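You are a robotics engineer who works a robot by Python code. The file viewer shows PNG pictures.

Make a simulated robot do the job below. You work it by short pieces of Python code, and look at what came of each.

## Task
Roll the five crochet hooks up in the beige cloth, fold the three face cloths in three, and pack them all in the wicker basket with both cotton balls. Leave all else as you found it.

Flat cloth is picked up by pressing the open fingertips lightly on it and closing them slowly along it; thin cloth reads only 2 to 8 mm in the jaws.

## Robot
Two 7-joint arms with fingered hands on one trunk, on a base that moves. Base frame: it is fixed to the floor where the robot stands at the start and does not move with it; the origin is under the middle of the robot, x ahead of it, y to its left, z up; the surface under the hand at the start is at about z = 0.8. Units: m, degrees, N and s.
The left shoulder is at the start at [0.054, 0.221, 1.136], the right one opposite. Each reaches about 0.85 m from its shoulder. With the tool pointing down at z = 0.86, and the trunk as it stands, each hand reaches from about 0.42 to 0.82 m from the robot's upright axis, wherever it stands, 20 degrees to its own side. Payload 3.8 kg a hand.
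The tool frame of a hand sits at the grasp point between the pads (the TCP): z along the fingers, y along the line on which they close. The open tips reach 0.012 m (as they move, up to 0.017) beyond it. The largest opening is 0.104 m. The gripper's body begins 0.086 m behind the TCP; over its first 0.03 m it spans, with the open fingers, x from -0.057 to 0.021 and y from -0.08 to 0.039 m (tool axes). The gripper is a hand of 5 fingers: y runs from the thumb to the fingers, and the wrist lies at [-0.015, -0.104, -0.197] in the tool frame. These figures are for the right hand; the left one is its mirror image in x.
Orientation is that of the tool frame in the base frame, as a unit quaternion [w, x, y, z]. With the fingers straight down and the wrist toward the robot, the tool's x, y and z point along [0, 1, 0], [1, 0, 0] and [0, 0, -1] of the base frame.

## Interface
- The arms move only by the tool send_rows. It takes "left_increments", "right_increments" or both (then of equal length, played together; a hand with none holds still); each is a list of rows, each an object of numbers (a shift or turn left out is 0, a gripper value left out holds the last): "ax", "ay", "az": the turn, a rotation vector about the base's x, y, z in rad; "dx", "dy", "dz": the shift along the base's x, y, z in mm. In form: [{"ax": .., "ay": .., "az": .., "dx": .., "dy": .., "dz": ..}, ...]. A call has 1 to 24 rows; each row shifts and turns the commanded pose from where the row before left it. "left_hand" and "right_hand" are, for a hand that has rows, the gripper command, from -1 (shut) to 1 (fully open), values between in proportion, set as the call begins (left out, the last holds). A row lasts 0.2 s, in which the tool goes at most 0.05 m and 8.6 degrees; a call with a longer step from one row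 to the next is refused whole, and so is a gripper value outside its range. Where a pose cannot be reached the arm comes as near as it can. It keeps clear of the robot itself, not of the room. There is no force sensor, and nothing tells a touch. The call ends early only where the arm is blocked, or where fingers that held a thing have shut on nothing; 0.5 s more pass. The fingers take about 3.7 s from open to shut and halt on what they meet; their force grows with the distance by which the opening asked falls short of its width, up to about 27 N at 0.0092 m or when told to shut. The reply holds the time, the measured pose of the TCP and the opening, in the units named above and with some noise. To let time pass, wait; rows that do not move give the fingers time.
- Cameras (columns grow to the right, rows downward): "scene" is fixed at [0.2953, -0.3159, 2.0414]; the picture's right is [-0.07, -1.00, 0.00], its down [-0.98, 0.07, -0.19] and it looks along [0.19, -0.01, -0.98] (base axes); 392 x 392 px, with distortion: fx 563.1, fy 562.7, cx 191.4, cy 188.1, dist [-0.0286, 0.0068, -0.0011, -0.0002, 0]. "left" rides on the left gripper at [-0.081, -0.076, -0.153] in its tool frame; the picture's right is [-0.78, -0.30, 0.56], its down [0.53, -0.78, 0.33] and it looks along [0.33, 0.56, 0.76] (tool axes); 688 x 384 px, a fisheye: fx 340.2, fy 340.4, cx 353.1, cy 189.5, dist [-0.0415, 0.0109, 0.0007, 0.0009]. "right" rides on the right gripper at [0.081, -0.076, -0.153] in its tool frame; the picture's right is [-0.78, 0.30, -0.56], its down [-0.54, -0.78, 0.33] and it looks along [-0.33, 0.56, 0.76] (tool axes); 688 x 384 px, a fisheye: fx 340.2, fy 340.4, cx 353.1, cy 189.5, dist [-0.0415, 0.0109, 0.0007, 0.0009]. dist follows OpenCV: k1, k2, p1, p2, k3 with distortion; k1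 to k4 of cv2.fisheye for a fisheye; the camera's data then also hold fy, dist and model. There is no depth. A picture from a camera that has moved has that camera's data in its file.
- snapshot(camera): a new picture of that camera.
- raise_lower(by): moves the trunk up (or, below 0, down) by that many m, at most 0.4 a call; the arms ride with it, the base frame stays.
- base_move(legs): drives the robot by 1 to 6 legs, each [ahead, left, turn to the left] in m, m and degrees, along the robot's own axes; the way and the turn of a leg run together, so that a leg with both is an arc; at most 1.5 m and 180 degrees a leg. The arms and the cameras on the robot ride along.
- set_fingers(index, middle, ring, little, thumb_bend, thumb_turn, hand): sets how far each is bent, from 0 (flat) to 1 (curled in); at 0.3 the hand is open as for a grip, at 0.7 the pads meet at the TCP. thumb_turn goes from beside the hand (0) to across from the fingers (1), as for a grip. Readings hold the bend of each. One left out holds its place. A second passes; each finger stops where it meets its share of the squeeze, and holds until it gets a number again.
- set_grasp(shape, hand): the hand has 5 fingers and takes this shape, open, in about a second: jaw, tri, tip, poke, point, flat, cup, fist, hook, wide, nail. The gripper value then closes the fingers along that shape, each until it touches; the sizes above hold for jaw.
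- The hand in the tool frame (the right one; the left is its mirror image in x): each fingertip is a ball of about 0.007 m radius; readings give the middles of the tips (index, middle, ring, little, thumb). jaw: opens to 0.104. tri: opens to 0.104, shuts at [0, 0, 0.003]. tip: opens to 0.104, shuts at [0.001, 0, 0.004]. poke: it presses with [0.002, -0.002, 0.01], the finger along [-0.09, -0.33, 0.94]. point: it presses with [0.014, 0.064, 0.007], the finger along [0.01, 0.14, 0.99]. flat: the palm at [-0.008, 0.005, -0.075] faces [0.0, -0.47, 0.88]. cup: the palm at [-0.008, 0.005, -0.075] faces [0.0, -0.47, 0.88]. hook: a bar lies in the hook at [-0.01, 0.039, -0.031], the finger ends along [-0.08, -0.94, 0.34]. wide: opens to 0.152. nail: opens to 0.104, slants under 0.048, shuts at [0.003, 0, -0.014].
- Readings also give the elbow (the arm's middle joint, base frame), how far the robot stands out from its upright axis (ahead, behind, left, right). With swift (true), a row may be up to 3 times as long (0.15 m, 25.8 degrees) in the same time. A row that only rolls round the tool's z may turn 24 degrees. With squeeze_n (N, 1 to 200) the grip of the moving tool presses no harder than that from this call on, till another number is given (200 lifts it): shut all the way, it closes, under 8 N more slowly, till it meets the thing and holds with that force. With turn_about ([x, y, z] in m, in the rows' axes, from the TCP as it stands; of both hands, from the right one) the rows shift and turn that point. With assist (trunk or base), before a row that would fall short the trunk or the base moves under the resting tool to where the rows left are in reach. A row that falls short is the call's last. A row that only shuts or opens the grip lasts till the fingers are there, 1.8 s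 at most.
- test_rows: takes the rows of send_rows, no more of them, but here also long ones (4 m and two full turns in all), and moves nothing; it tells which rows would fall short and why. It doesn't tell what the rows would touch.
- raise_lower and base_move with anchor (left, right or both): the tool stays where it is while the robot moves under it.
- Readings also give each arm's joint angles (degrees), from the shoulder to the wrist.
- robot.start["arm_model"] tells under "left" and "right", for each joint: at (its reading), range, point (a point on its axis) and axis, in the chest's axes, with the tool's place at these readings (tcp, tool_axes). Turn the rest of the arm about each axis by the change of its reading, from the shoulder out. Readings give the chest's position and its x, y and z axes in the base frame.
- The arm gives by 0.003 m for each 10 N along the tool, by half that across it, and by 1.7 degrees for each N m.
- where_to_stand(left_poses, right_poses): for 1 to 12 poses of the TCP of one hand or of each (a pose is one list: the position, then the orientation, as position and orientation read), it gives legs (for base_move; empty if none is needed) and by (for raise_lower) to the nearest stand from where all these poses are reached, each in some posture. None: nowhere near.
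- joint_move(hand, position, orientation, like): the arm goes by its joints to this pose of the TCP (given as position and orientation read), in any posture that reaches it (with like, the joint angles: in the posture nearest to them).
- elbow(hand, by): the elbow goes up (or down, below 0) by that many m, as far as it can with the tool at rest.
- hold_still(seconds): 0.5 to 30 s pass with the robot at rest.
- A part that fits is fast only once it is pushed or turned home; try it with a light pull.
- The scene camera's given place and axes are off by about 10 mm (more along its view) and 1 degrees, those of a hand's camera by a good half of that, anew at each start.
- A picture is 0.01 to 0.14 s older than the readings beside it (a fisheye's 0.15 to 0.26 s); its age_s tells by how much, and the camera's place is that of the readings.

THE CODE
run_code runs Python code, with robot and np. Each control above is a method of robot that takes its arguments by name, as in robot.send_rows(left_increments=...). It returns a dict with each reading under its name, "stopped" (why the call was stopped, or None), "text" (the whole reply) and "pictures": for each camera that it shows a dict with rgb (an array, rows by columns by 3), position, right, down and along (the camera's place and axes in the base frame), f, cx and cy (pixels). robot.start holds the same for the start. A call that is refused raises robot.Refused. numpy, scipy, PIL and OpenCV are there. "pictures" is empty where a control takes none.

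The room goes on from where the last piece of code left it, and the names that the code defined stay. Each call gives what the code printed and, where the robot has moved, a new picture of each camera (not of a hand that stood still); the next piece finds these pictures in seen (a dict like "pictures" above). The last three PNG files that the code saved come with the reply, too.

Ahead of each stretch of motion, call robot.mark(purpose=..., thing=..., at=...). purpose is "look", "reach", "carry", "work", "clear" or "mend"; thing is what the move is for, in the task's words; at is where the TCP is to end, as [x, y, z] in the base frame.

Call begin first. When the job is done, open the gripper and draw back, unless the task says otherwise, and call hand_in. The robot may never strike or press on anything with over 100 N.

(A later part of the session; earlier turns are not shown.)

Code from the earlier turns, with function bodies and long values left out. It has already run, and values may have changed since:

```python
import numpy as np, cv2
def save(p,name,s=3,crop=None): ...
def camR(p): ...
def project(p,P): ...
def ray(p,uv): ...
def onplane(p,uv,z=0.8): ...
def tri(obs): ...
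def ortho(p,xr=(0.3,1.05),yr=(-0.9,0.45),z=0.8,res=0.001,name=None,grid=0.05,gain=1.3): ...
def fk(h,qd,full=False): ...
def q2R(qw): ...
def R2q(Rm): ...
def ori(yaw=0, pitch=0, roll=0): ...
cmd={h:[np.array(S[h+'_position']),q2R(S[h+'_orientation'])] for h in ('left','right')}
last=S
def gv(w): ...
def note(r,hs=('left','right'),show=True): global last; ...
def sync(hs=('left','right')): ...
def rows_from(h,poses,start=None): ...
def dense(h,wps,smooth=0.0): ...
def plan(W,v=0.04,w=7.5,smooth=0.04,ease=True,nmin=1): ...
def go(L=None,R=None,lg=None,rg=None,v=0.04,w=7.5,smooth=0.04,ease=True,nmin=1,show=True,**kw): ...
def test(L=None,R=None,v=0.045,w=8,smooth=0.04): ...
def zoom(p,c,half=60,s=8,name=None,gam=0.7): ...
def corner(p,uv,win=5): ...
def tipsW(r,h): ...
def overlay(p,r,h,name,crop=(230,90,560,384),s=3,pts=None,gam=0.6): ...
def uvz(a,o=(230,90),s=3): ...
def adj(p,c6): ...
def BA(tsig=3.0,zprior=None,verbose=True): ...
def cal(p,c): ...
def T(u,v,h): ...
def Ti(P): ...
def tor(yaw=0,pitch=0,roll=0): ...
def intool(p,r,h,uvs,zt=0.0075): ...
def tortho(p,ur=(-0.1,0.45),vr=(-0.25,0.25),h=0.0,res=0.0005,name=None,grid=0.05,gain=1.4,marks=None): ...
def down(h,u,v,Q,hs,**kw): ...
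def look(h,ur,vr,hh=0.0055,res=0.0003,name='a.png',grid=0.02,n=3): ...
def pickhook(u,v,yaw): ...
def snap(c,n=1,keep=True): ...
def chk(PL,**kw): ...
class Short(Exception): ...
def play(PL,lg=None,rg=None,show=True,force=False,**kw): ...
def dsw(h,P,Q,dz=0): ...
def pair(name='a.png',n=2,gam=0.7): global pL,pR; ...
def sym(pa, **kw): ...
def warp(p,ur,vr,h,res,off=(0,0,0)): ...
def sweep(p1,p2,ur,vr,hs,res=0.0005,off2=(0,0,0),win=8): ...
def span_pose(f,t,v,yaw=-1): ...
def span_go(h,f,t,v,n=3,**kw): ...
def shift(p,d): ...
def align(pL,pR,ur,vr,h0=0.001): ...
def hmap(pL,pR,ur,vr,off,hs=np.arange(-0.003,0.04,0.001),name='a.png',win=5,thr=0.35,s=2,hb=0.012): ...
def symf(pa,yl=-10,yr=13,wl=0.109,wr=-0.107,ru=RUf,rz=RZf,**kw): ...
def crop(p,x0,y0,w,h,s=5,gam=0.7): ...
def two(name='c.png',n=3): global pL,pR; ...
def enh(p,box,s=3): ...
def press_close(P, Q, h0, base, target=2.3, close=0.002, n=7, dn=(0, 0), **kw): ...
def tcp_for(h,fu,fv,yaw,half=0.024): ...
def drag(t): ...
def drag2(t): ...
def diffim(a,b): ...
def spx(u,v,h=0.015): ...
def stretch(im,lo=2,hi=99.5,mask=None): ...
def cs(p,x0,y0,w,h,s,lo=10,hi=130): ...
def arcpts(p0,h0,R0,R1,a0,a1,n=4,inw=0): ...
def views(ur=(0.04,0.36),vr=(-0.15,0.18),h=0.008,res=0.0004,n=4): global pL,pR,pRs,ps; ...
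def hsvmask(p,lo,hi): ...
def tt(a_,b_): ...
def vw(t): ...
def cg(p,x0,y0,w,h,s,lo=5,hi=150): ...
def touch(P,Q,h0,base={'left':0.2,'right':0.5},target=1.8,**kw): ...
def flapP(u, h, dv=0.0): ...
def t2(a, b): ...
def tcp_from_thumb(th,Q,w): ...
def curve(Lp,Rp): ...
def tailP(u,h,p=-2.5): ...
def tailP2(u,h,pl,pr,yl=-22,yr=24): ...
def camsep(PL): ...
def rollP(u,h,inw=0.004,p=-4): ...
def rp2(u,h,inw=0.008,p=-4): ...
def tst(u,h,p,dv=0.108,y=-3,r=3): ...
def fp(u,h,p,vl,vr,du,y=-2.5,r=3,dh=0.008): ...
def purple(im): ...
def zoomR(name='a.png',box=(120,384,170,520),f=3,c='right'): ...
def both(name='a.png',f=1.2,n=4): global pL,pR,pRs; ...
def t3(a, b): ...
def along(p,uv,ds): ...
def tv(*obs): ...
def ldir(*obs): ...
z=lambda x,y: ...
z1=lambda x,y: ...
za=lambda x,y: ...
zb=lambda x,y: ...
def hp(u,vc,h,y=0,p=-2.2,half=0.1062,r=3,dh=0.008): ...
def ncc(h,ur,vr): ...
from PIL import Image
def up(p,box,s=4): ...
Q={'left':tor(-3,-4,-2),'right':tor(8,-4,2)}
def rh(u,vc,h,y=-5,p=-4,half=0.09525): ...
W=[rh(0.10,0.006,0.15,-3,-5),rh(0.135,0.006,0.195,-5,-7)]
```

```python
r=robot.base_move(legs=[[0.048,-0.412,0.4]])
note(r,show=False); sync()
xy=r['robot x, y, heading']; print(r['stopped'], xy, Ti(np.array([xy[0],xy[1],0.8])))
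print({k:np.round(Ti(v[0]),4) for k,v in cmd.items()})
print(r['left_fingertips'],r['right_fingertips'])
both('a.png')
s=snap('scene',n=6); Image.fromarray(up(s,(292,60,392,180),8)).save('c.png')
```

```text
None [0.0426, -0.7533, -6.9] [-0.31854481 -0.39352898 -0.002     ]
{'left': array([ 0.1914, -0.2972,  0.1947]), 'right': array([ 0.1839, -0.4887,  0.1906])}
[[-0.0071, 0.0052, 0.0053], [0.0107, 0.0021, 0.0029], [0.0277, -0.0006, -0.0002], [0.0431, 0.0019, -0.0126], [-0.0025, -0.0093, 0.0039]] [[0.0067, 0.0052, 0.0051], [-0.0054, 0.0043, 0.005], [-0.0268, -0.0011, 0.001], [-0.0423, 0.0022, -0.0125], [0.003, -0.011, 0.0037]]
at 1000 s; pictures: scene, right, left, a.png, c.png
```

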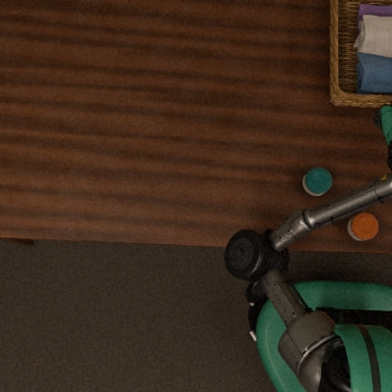

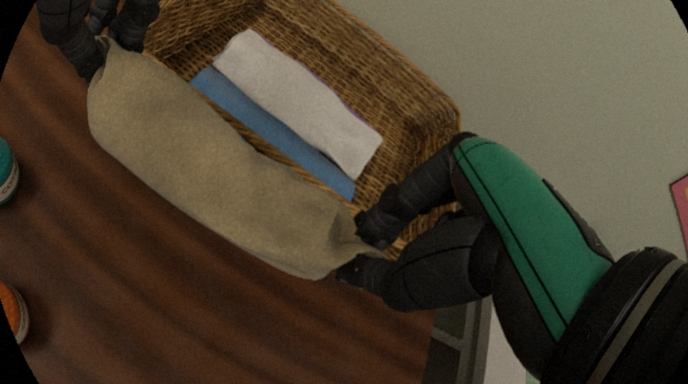

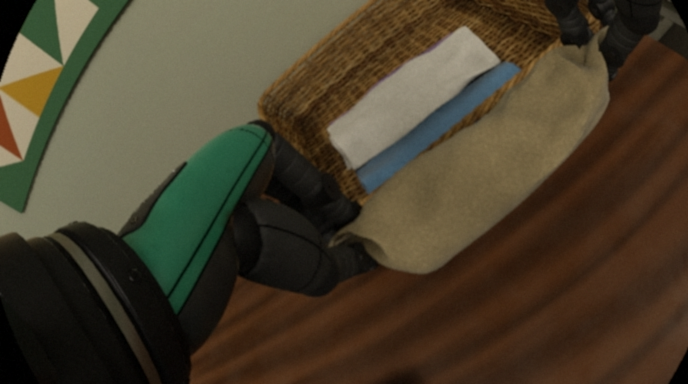

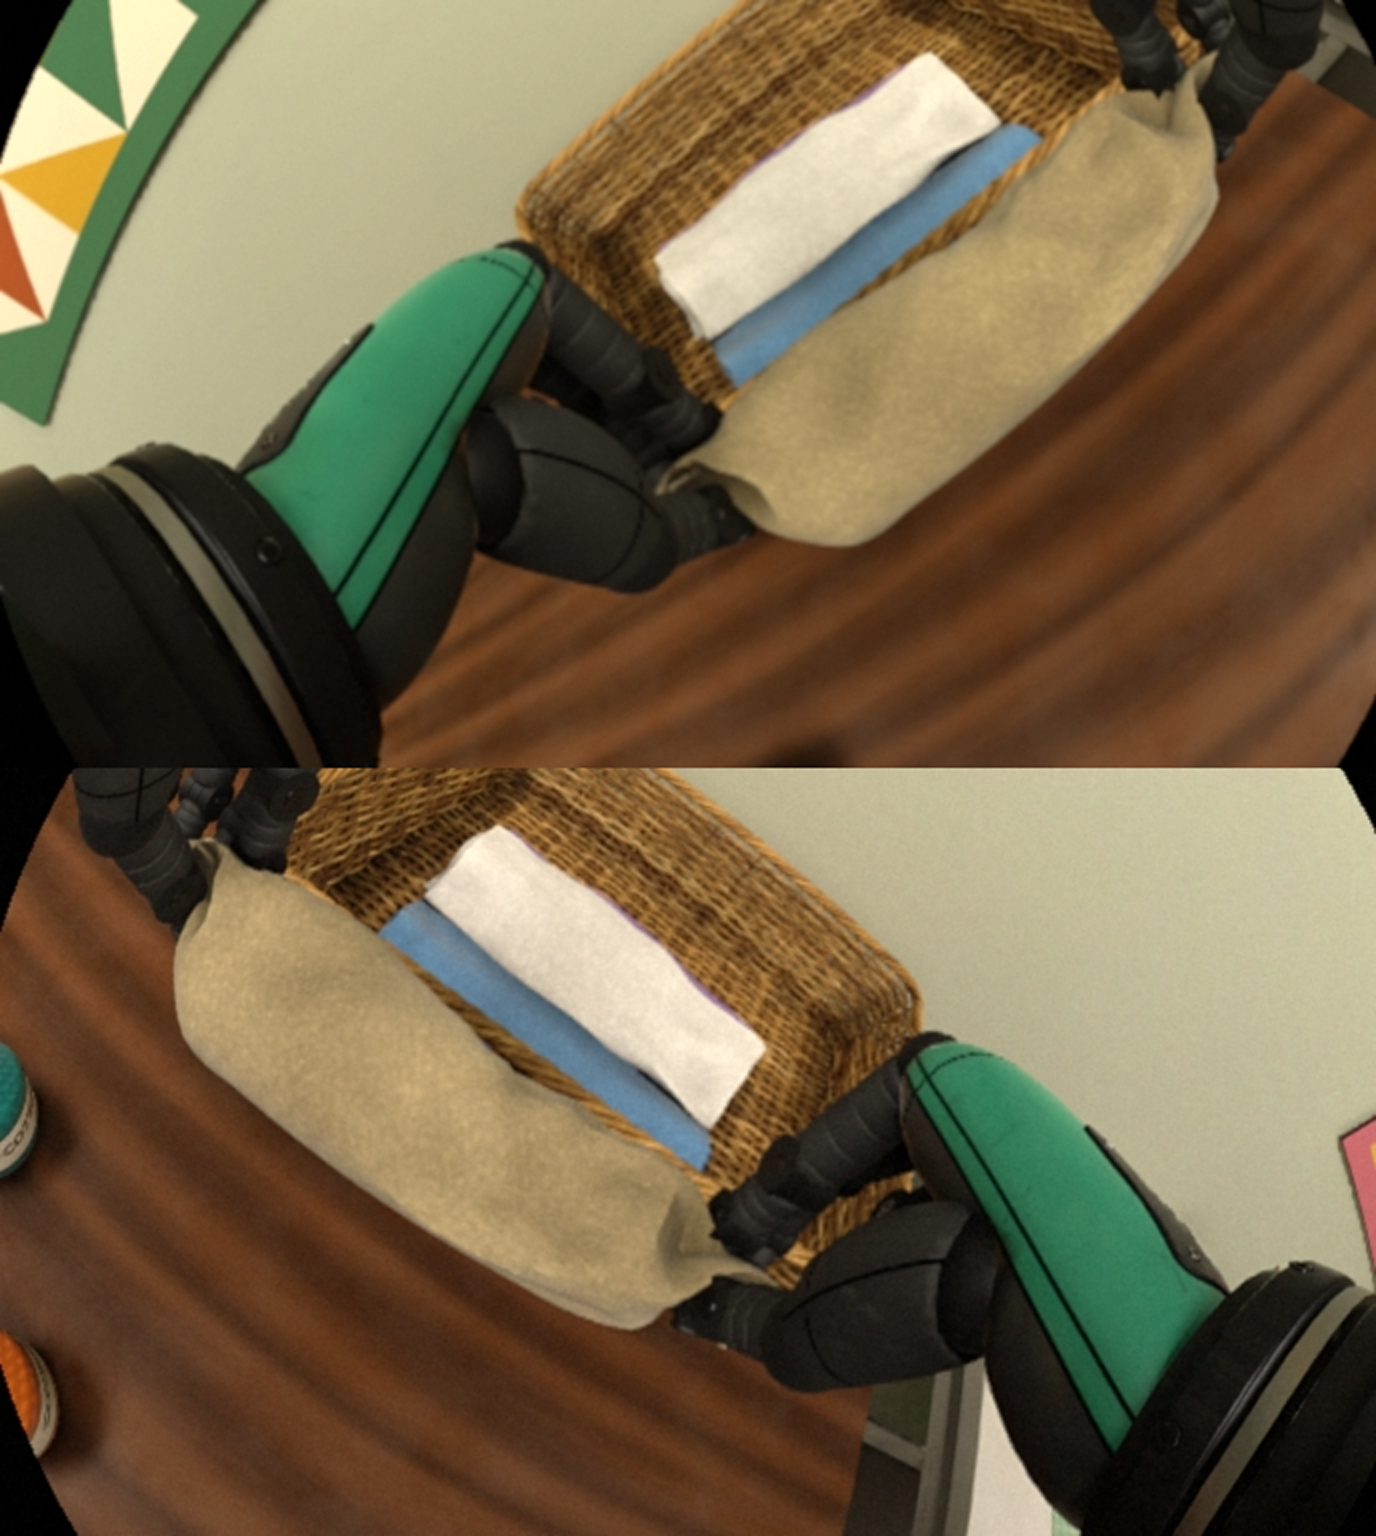

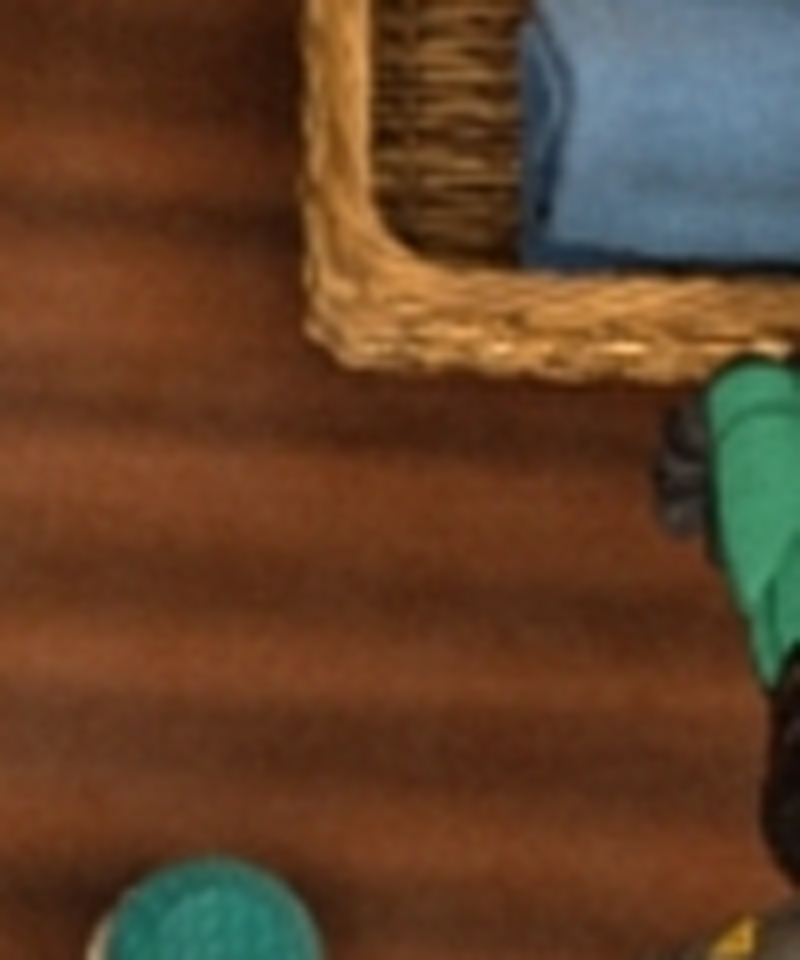

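```python
W=[rh(0.29,-0.394,0.197,-5,-7),rh(0.335,-0.395,0.18,-5,-6),rh(0.35,-0.395,0.13,-5,-4)]
try:
    go(L=[w[0] for w in W],R=[w[1] for w in W],v=0.018)
except Exception as e: print('ERR',e)
print(last['left_fingertips'],last['right_fingertips'])
views(ur=(0.26,0.52),vr=(-0.58,-0.22),h=0.035,res=0.0005)
s=snap('scene',n=6); Image.fromarray(up(s,(312,10,392,120),8)).save('c.png')
```

```text
left t 1006.5 p [ 0.7216 -0.7504  0.9324] err mm [-0.4  0.1  0.4] rot [ 0.   0.2 -0. ] w 0.0 q [65.1, 16.9, -39.2, 78.7, 29.7, -77.8, 26.0]
right t 1006.5 p [ 0.6876 -0.9383  0.9271] err mm [-0.3 -0.2  0.1] rot [ 0.1 -0.1  0.1] w 0.0 q [75.6, 30.1, -60.7, 84.3, 40.7, -72.9, 45.5]
[[-0.0079, 0.0034, 0.0051], [0.0113, 0.002, 0.0043], [0.0277, -0.0006, -0.0002], [0.0431, 0.0019, -0.0126], [-0.0025, -0.0093, 0.0039]] [[0.0067, 0.0052, 0.0051], [-0.0054, 0.0043, 0.005], [-0.0268, -0.0011, 0.001], [-0.0423, 0.0022, -0.0125], [0.003, -0.011, 0.0037]]
at 1007 s; pictures: scene, right, left, a.png, b.png, c.png
```

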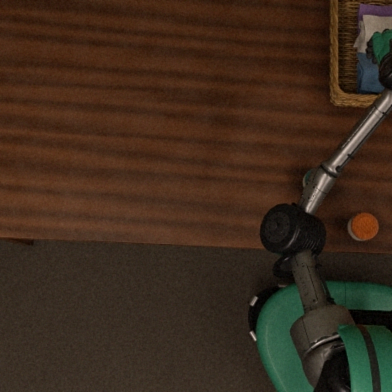

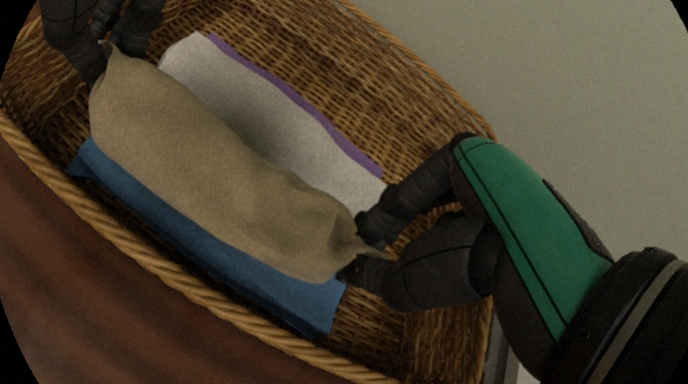

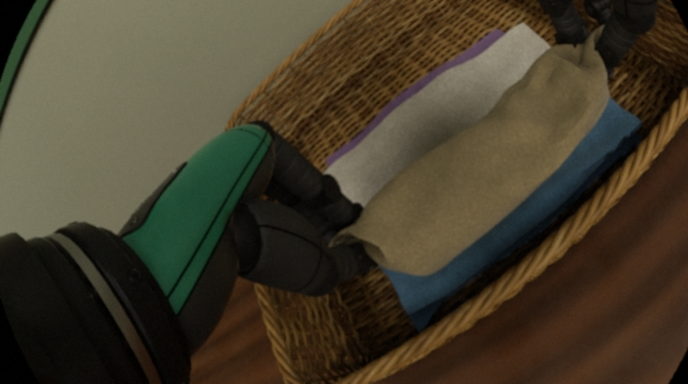

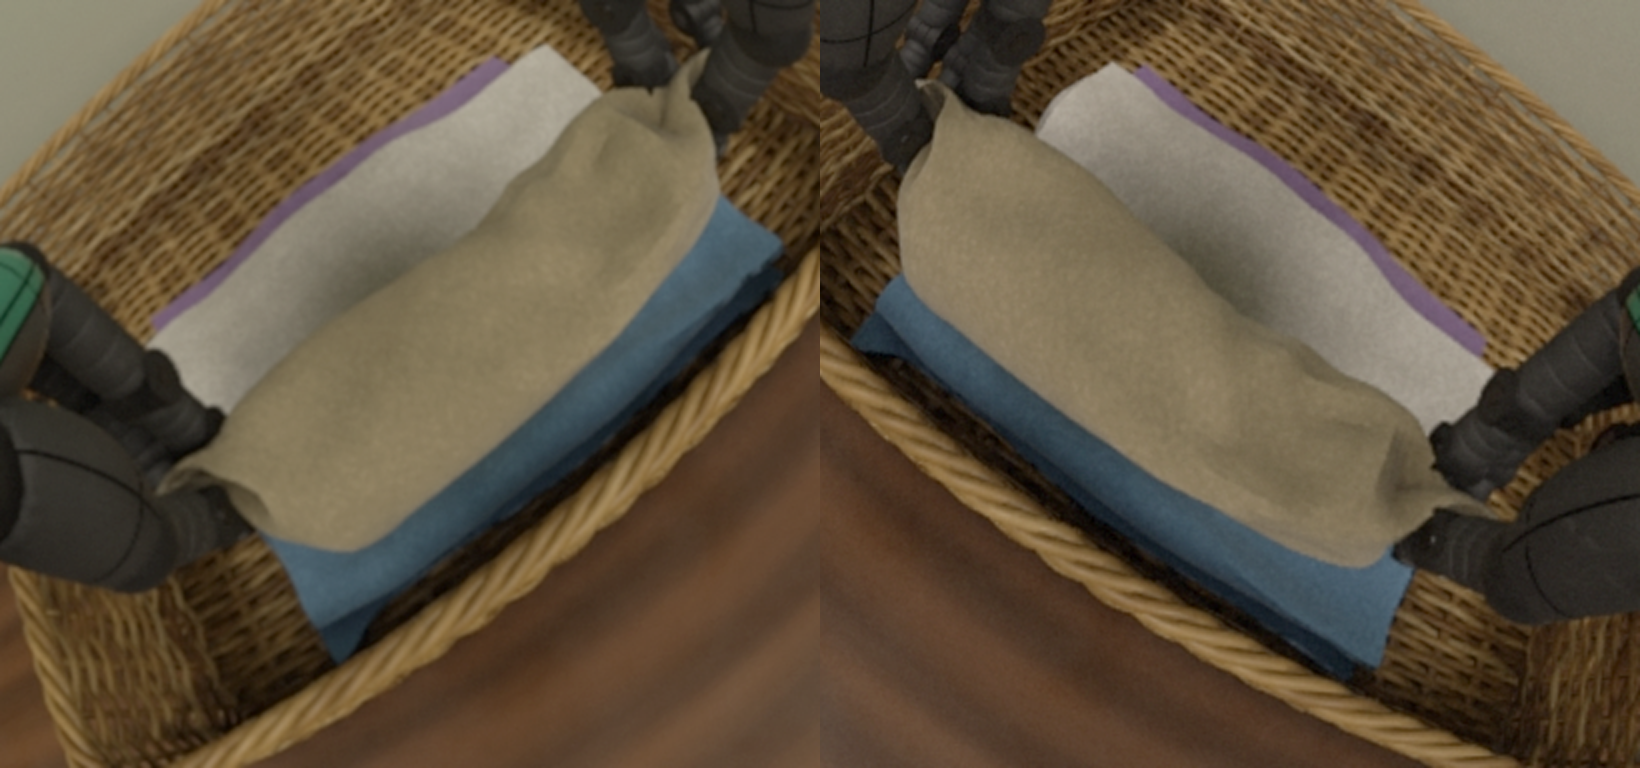

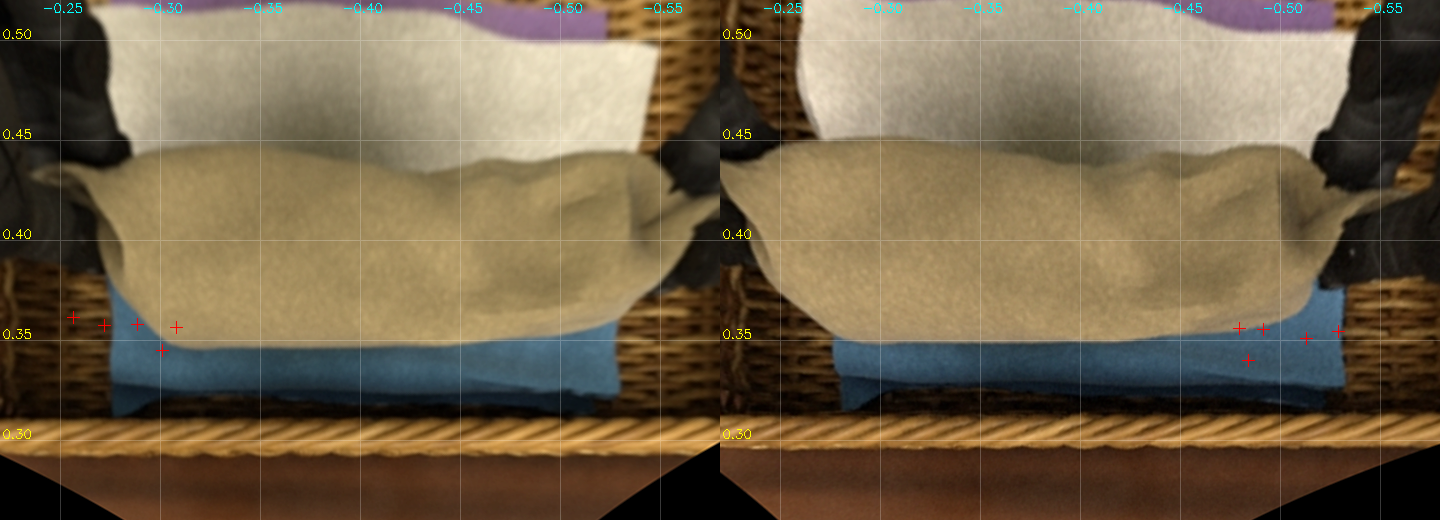

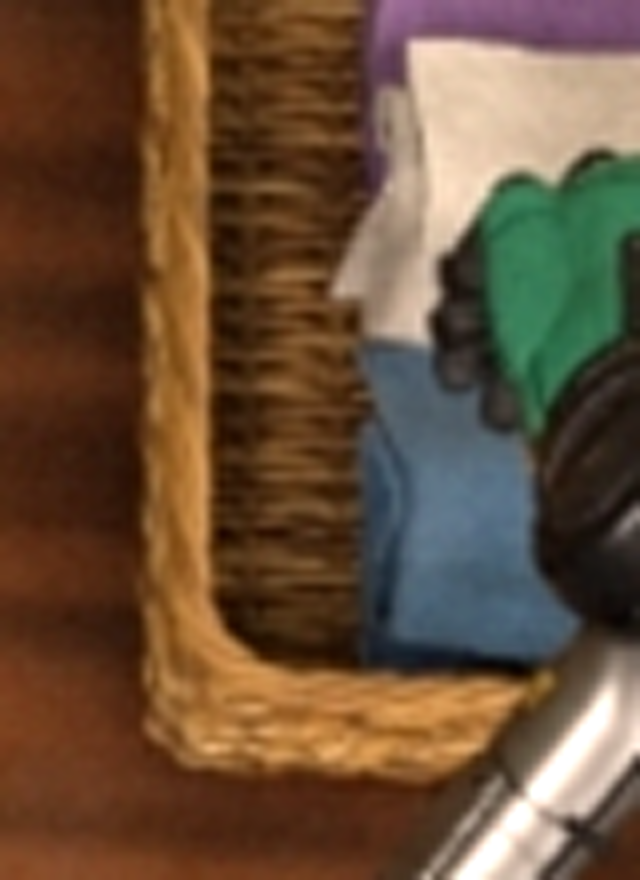

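```python
W=[rh(0.358,-0.395,0.105,-5,-4),rh(0.378,-0.395,0.078,-5,-4),rh(0.392,-0.395,0.060,-5,-4)]
try:
    go(L=[w[0] for w in W],R=[w[1] for w in W],v=0.012)
except Exception as e: print('ERR',e)
print(last['left_fingertips'],last['right_fingertips'])
views(ur=(0.28,0.52),vr=(-0.58,-0.22),h=0.045,res=0.0005)
s=snap('scene',n=6); Image.fromarray(up(s,(312,10,392,120),8)).save('c.png')
```

```text
left t 1008.6 p [ 0.7635 -0.7563  0.8622] err mm [-0.1 -0.1  0.2] rot [ 0.   0.2 -0. ] w 0.0 q [65.6, 11.3, -40.7, 60.3, 28.1, -63.9, 21.2]
right t 1008.6 p [ 0.7291 -0.944   0.8577] err mm [-0.4 -0.2  0.7] rot [ 0.  -0.1  0.2] w 0.0 q [73.6, 23.3, -63.8, 67.4, 38.7, -60.8, 41.4]
[[-0.0079, 0.0034, 0.0051], [0.0113, 0.002, 0.0043], [0.0277, -0.0006, -0.0002], [0.0431, 0.0019, -0.0126], [-0.0025, -0.0093, 0.0039]] [[0.0067, 0.0052, 0.0051], [-0.0054, 0.0043, 0.005], [-0.0268, -0.0011, 0.001], [-0.0423, 0.0022, -0.0125], [0.003, -0.011, 0.0037]]
at 1009 s; pictures: scene, right, left, a.png, b.png, c.png
```

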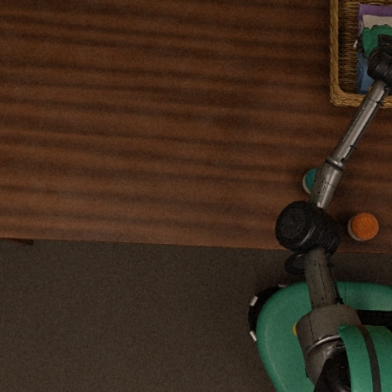

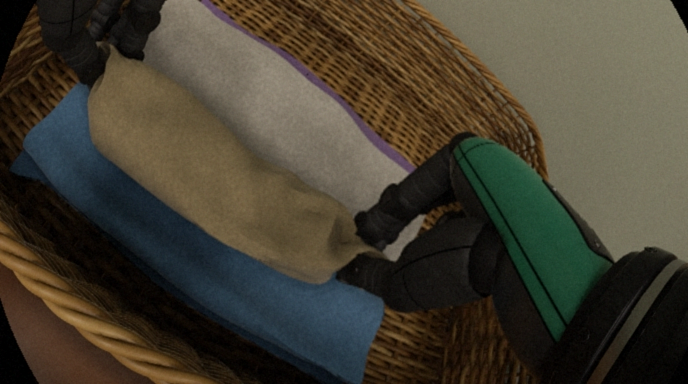

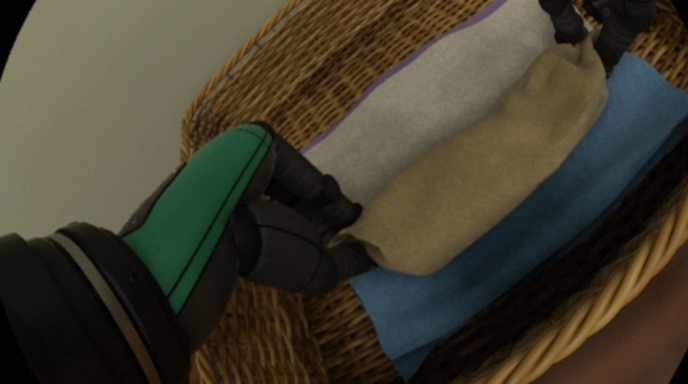

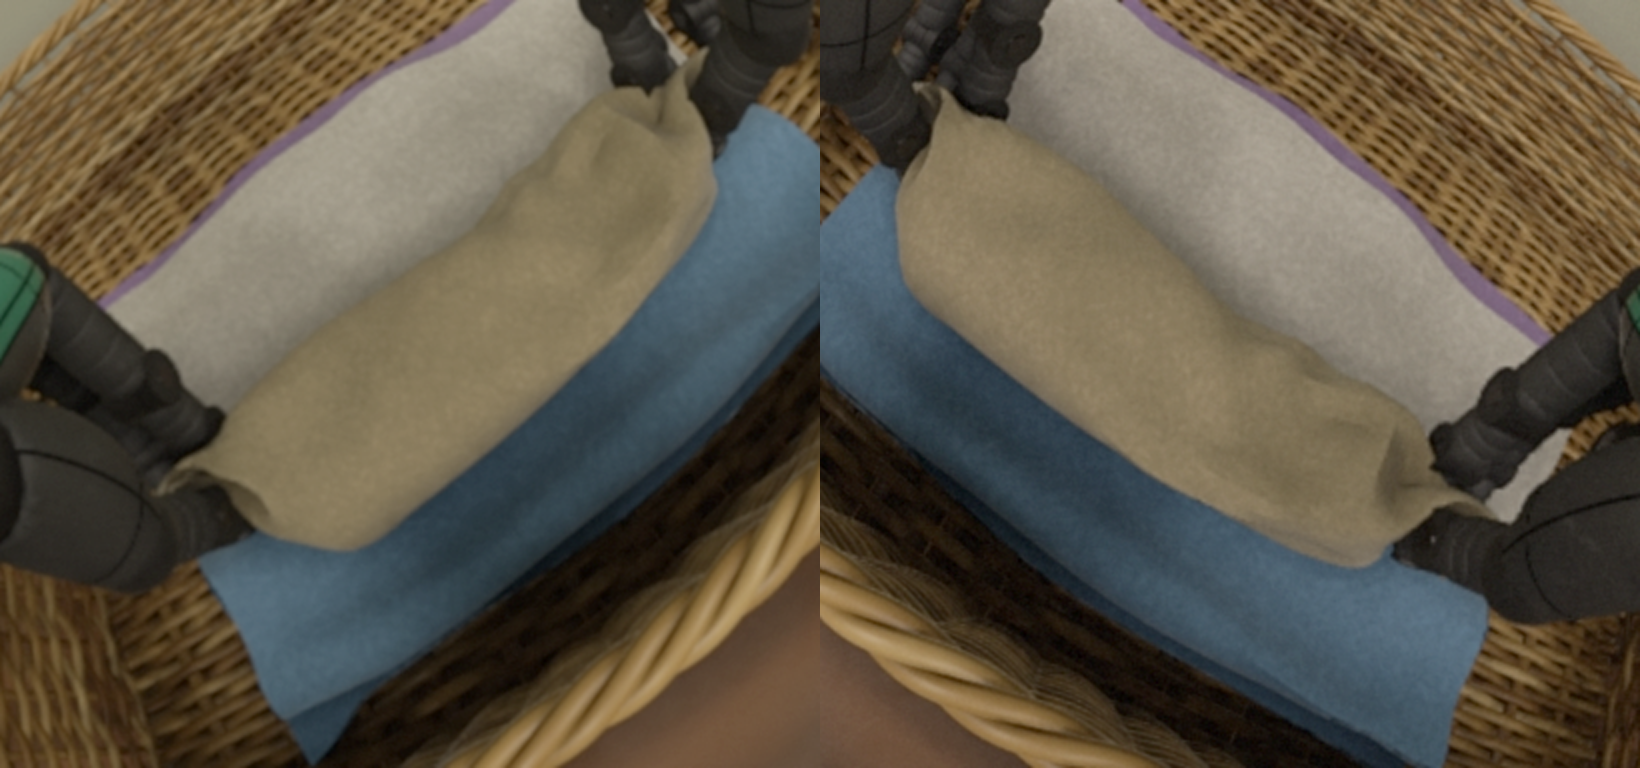

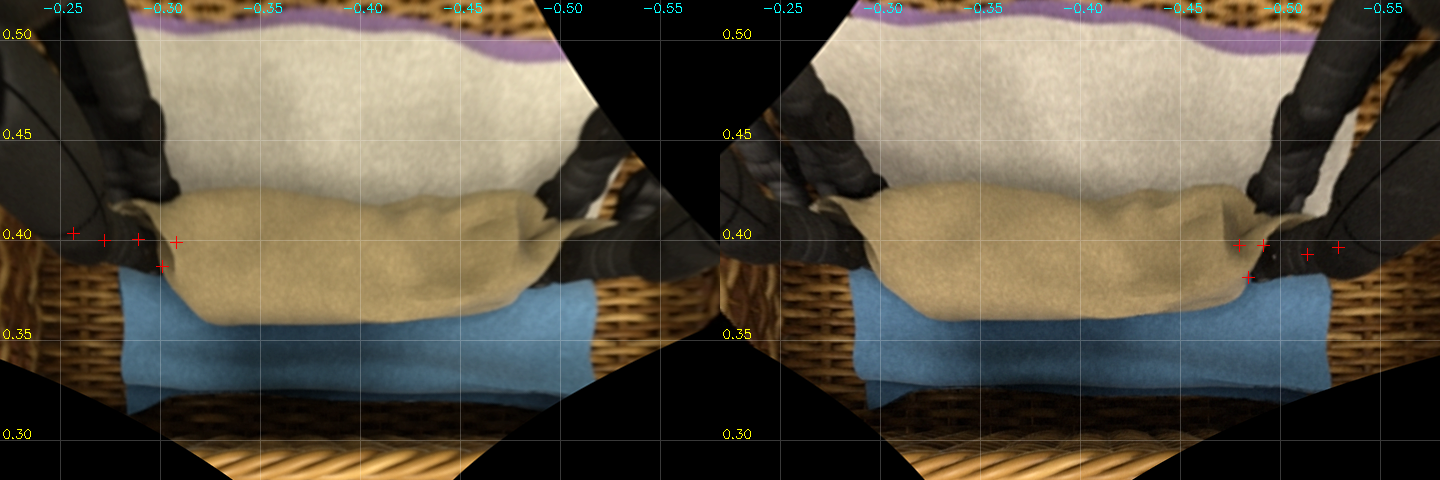

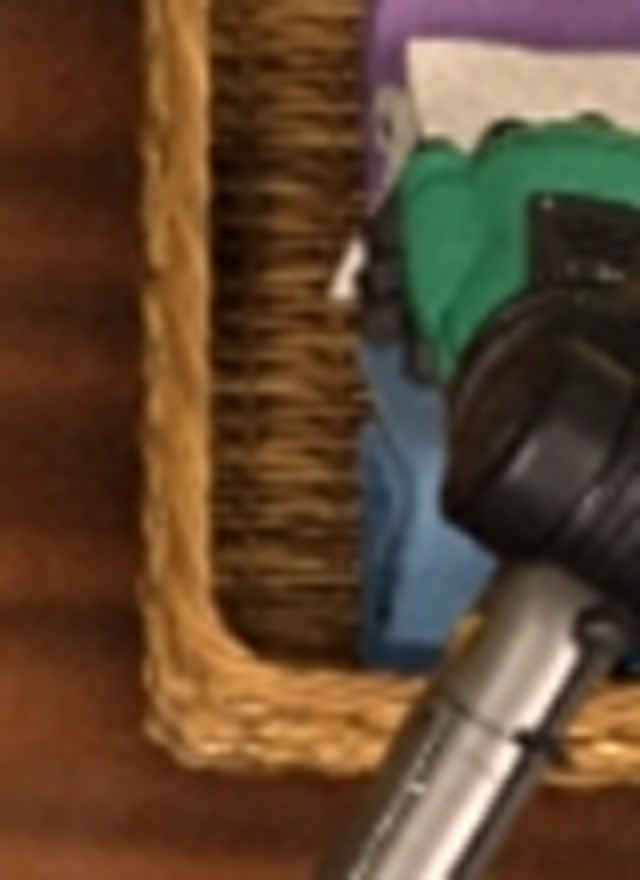

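```python
W=[rh(0.389,-0.395,0.043,-5,-4,half=0.096)]
try:
    go(L=[w[0] for w in W],R=[w[1] for w in W],v=0.007)
except Exception as e: print('ERR',e)
print(last['left_fingertips'],last['right_fingertips'])
views(ur=(0.28,0.52),vr=(-0.58,-0.22),h=0.045,res=0.0005)
s=snap('scene',n=6); Image.fromarray(up(s,(312,10,392,120),8)).save('c.png')
```

```text
left t 1010.5 p [ 0.7602 -0.7554  0.8456] err mm [-0.6 -0.4  0.6] rot [ 0.  0. -0.] w 0.0 q [63.8, 11.6, -41.0, 60.6, 27.3, -62.4, 21.6]
right t 1010.5 p [ 0.7263 -0.9445  0.8404] err mm [-0.1 -0.4  0.4] rot [ 0.  -0.1  0.2] w 0.0 q [72.0, 23.4, -64.1, 67.2, 37.5, -59.2, 42.0]
[[-0.0079, 0.0034, 0.0051], [0.0113, 0.002, 0.0043], [0.0277, -0.0006, -0.0002], [0.0431, 0.0019, -0.0126], [-0.0015, -0.0097, 0.0042]] [[0.0067, 0.0052, 0.0051], [-0.0054, 0.0043, 0.005], [-0.0268, -0.0011, 0.001], [-0.0423, 0.0022, -0.0125], [0.003, -0.011, 0.0037]]
at 1011 s; pictures: scene, right, left, a.png, b.png, c.png
```

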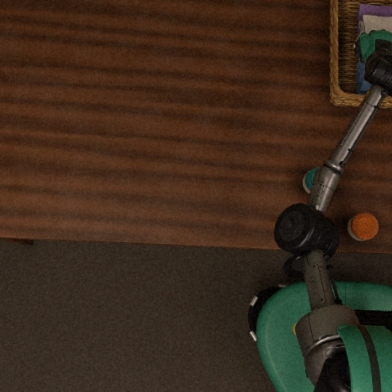

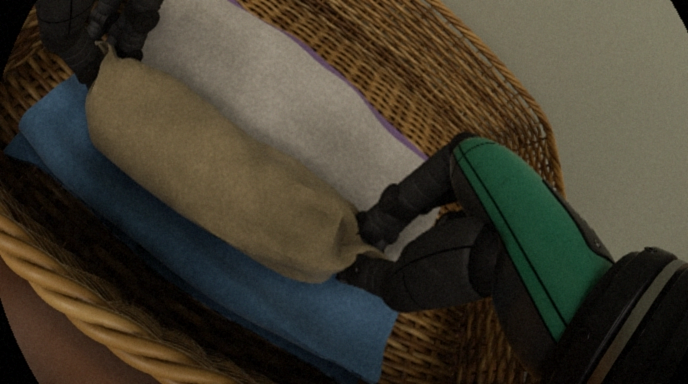

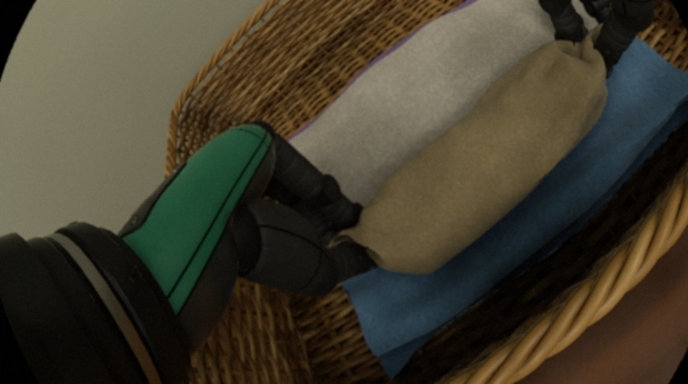

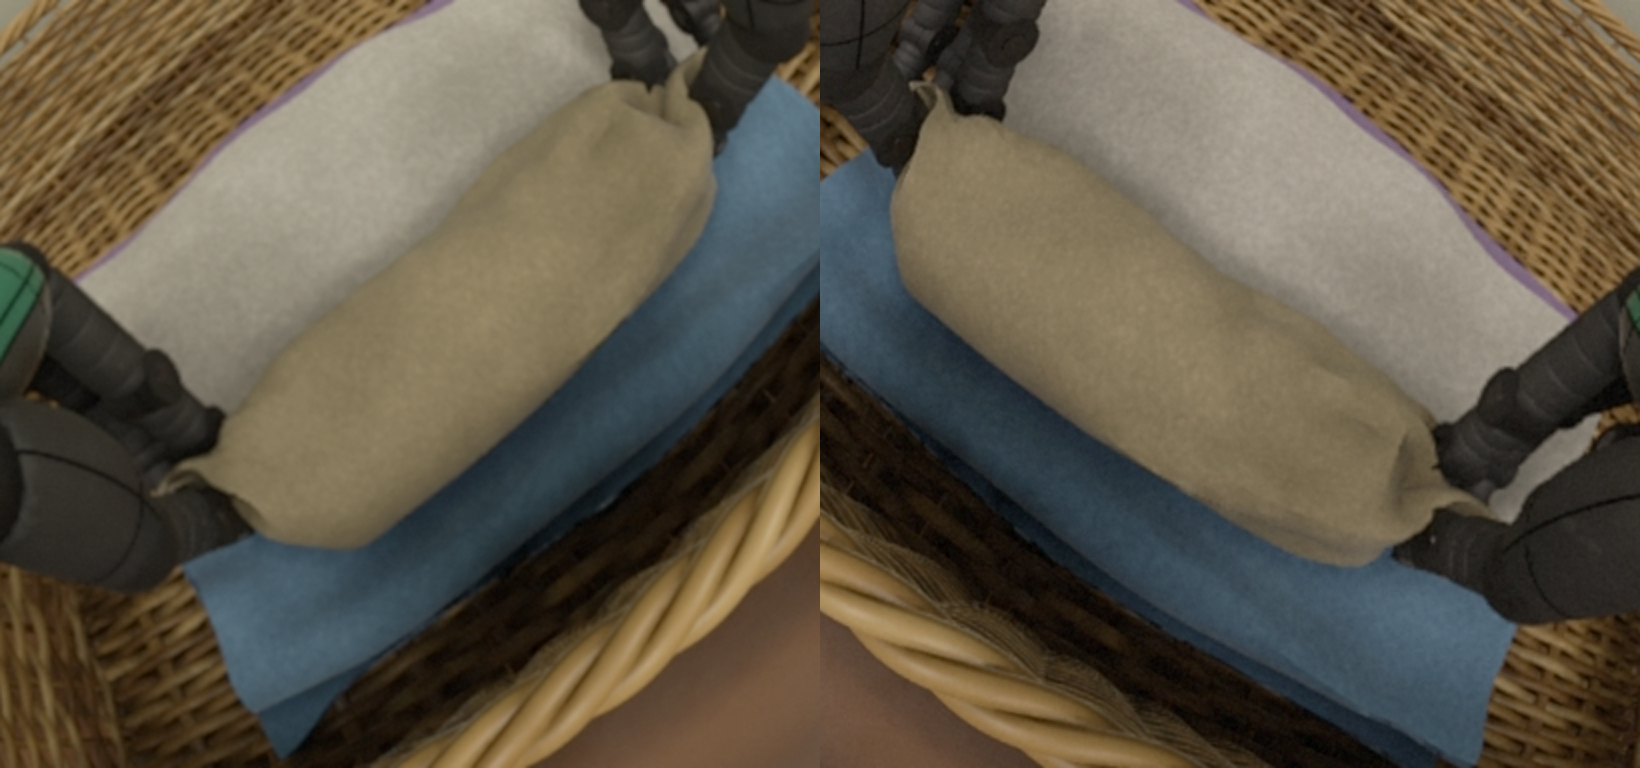

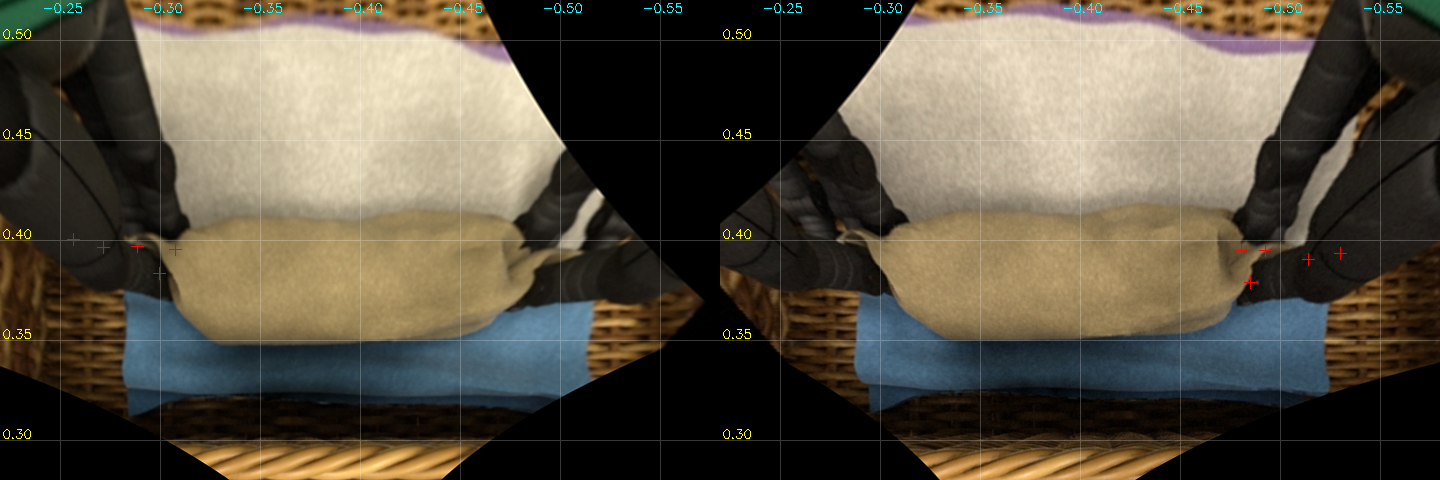

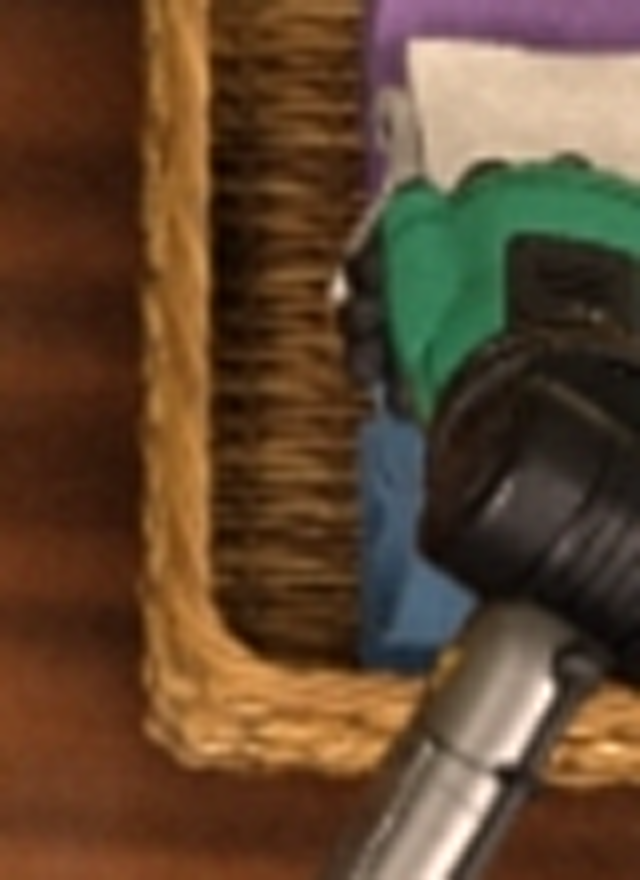

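```python
robot.mark(purpose='clear',thing='roll of crochet hooks in the beige cloth',at=[float(x) for x in T(0.33,-0.29,0.16)])
W=[rh(0.389,-0.395,0.045,-5,-4,half=0.099)]
try:
    go(L=[w[0] for w in W],R=[w[1] for w in W],lg=gv(0.04),rg=gv(0.04),nmin=7)
except Exception as e: print('ERR',e)
print(last['left_fingertips'],last['right_fingertips'])
views(ur=(0.28,0.52),vr=(-0.58,-0.22),h=0.045,res=0.0005)
```

```text
left t 1013.3 p [ 0.7611 -0.7522  0.847 ] err mm [-0.3 -0.1 -0. ] rot [ 0.   0.2 -0. ] w 0.0392 q [63.9, 11.9, -40.8, 60.7, 27.7, -62.5, 21.2]
right t 1013.3 p [ 0.7253 -0.9471  0.8419] err mm [-0.4 -0.1 -0.1] rot [ 0.  -0.1  0.2] w 0.041 q [71.9, 24.0, -63.9, 67.9, 37.7, -59.4, 41.9]
[[-0.0054, 0.0274, 0.0033], [0.0112, 0.0263, 0.0037], [0.028, 0.0269, 0.0006], [0.0413, 0.0302, -0.0125], [0.0006, -0.0276, 0.0023]] [[0.0061, 0.0266, 0.0043], [-0.0114, 0.028, 0.0033], [-0.0271, 0.0283, 0.0], [-0.0426, 0.0301, -0.0119], [-0.0001, -0.0283, 0.0031]]
at 1013 s; pictures: scene, right, left, a.png, b.png, c.png
```

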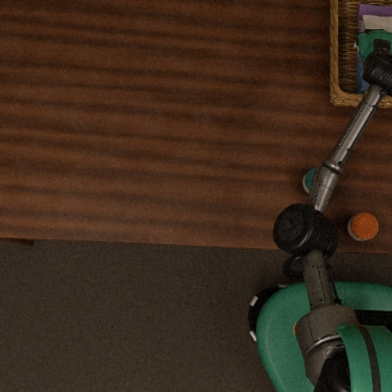

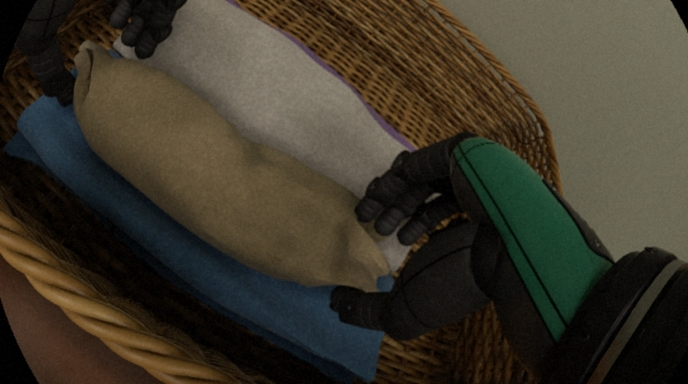

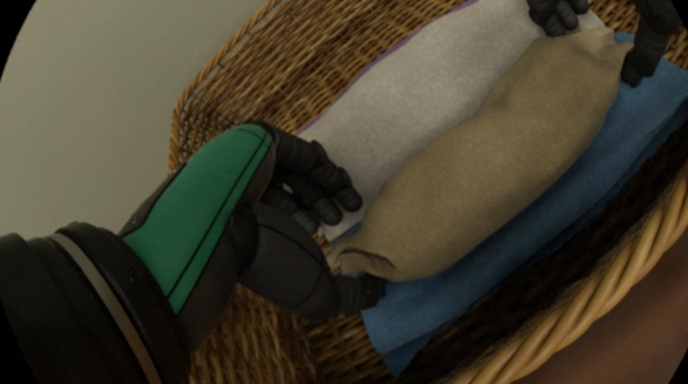

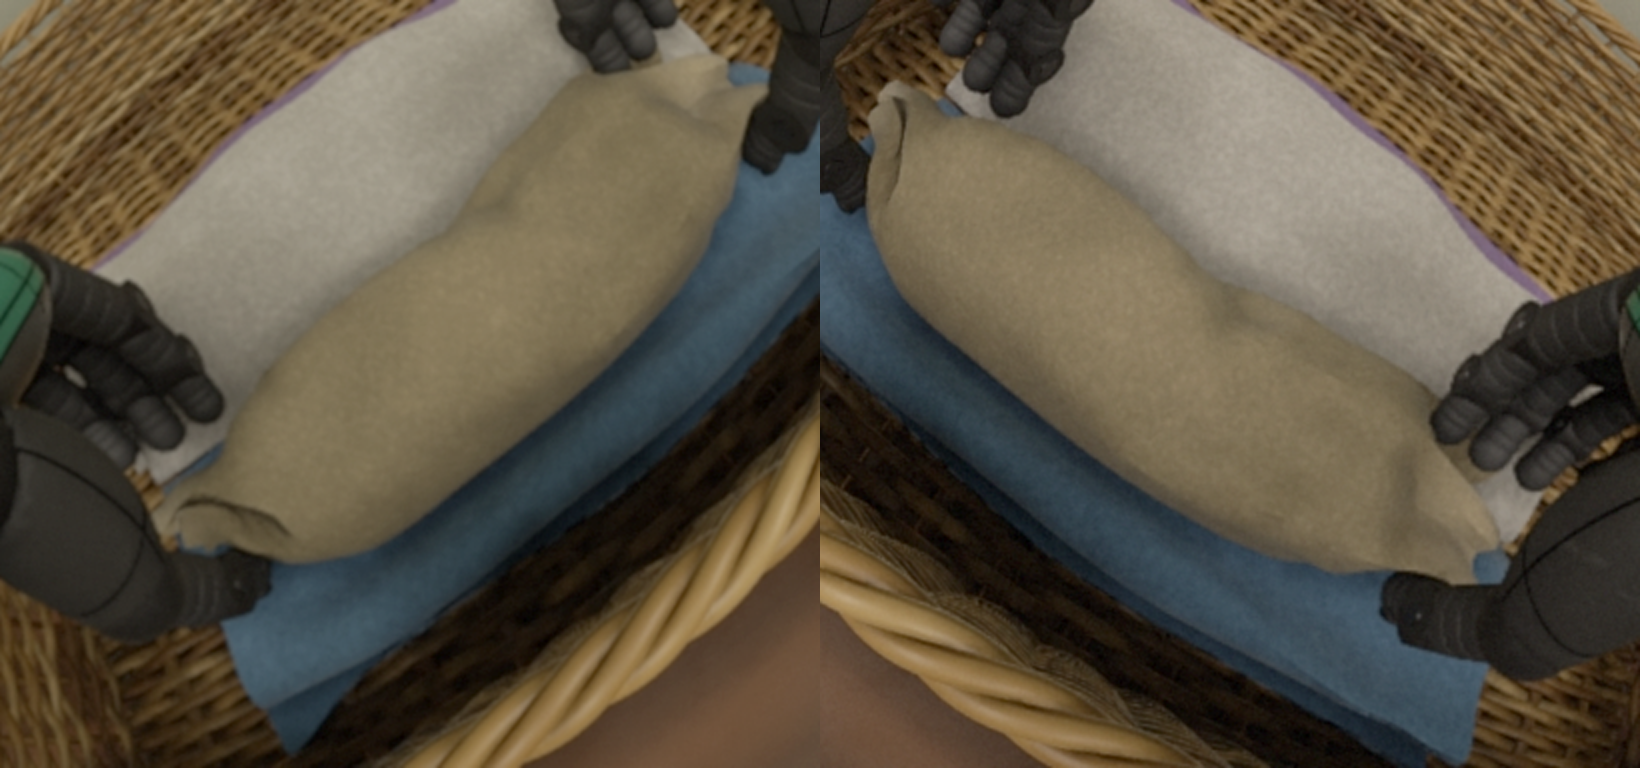

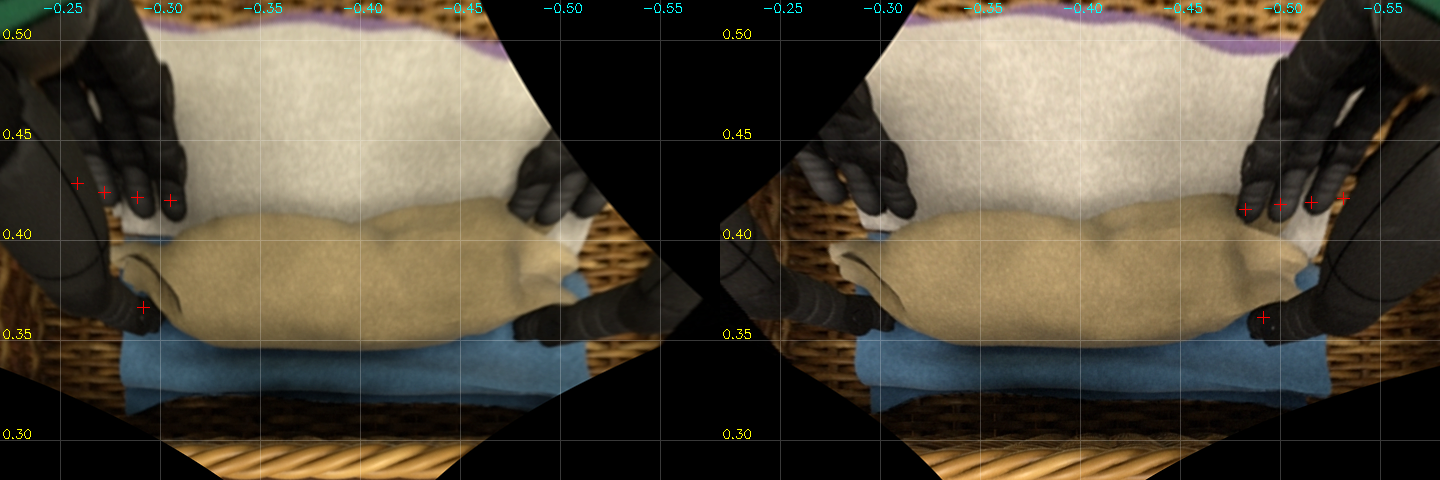

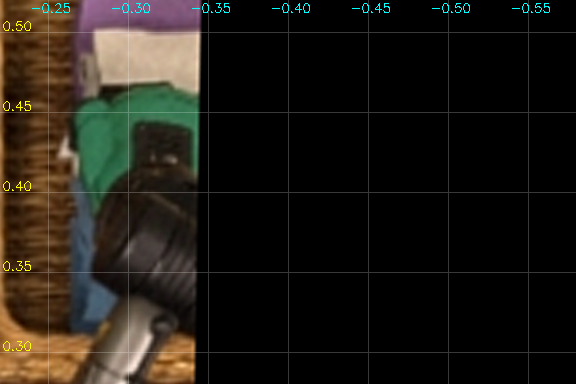

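```python
W=[rh(0.387,-0.395,0.058,-5,-4,half=0.109),rh(0.385,-0.395,0.09,-5,-4,half=0.114),rh(0.37,-0.395,0.16,-3,-6,half=0.12)]
try:
    go(L=[w[0] for w in W],R=[w[1] for w in W],lg=gv(0.046),rg=gv(0.046),v=0.02,smooth=0.01)
except Exception as e: print('ERR',e)
views(ur=(0.28,0.62),vr=(-0.66,-0.20),h=0.04,res=0.0006)
s=snap('scene',n=6); Image.fromarray(up(s,(312,10,392,120),8)).save('c.png')
```

```text
left t 1015.4 p [ 0.7425 -0.7288  0.9622] err mm [-0.6 -0.4  0.2] rot [0.  0.1 0.1] w 0.044 q [68.3, 18.1, -38.0, 76.4, 30.3, -77.5, 25.3]
right t 1015.4 p [ 0.7065 -0.9665  0.9565] err mm [ 0.1 -0.8 -0.5] rot [ 0.   0.1 -0.1] w 0.0464 q [78.5, 31.4, -59.3, 80.3, 44.5, -70.3, 38.9]
at 1015 s; pictures: scene, right, left, a.png, b.png, c.png
```

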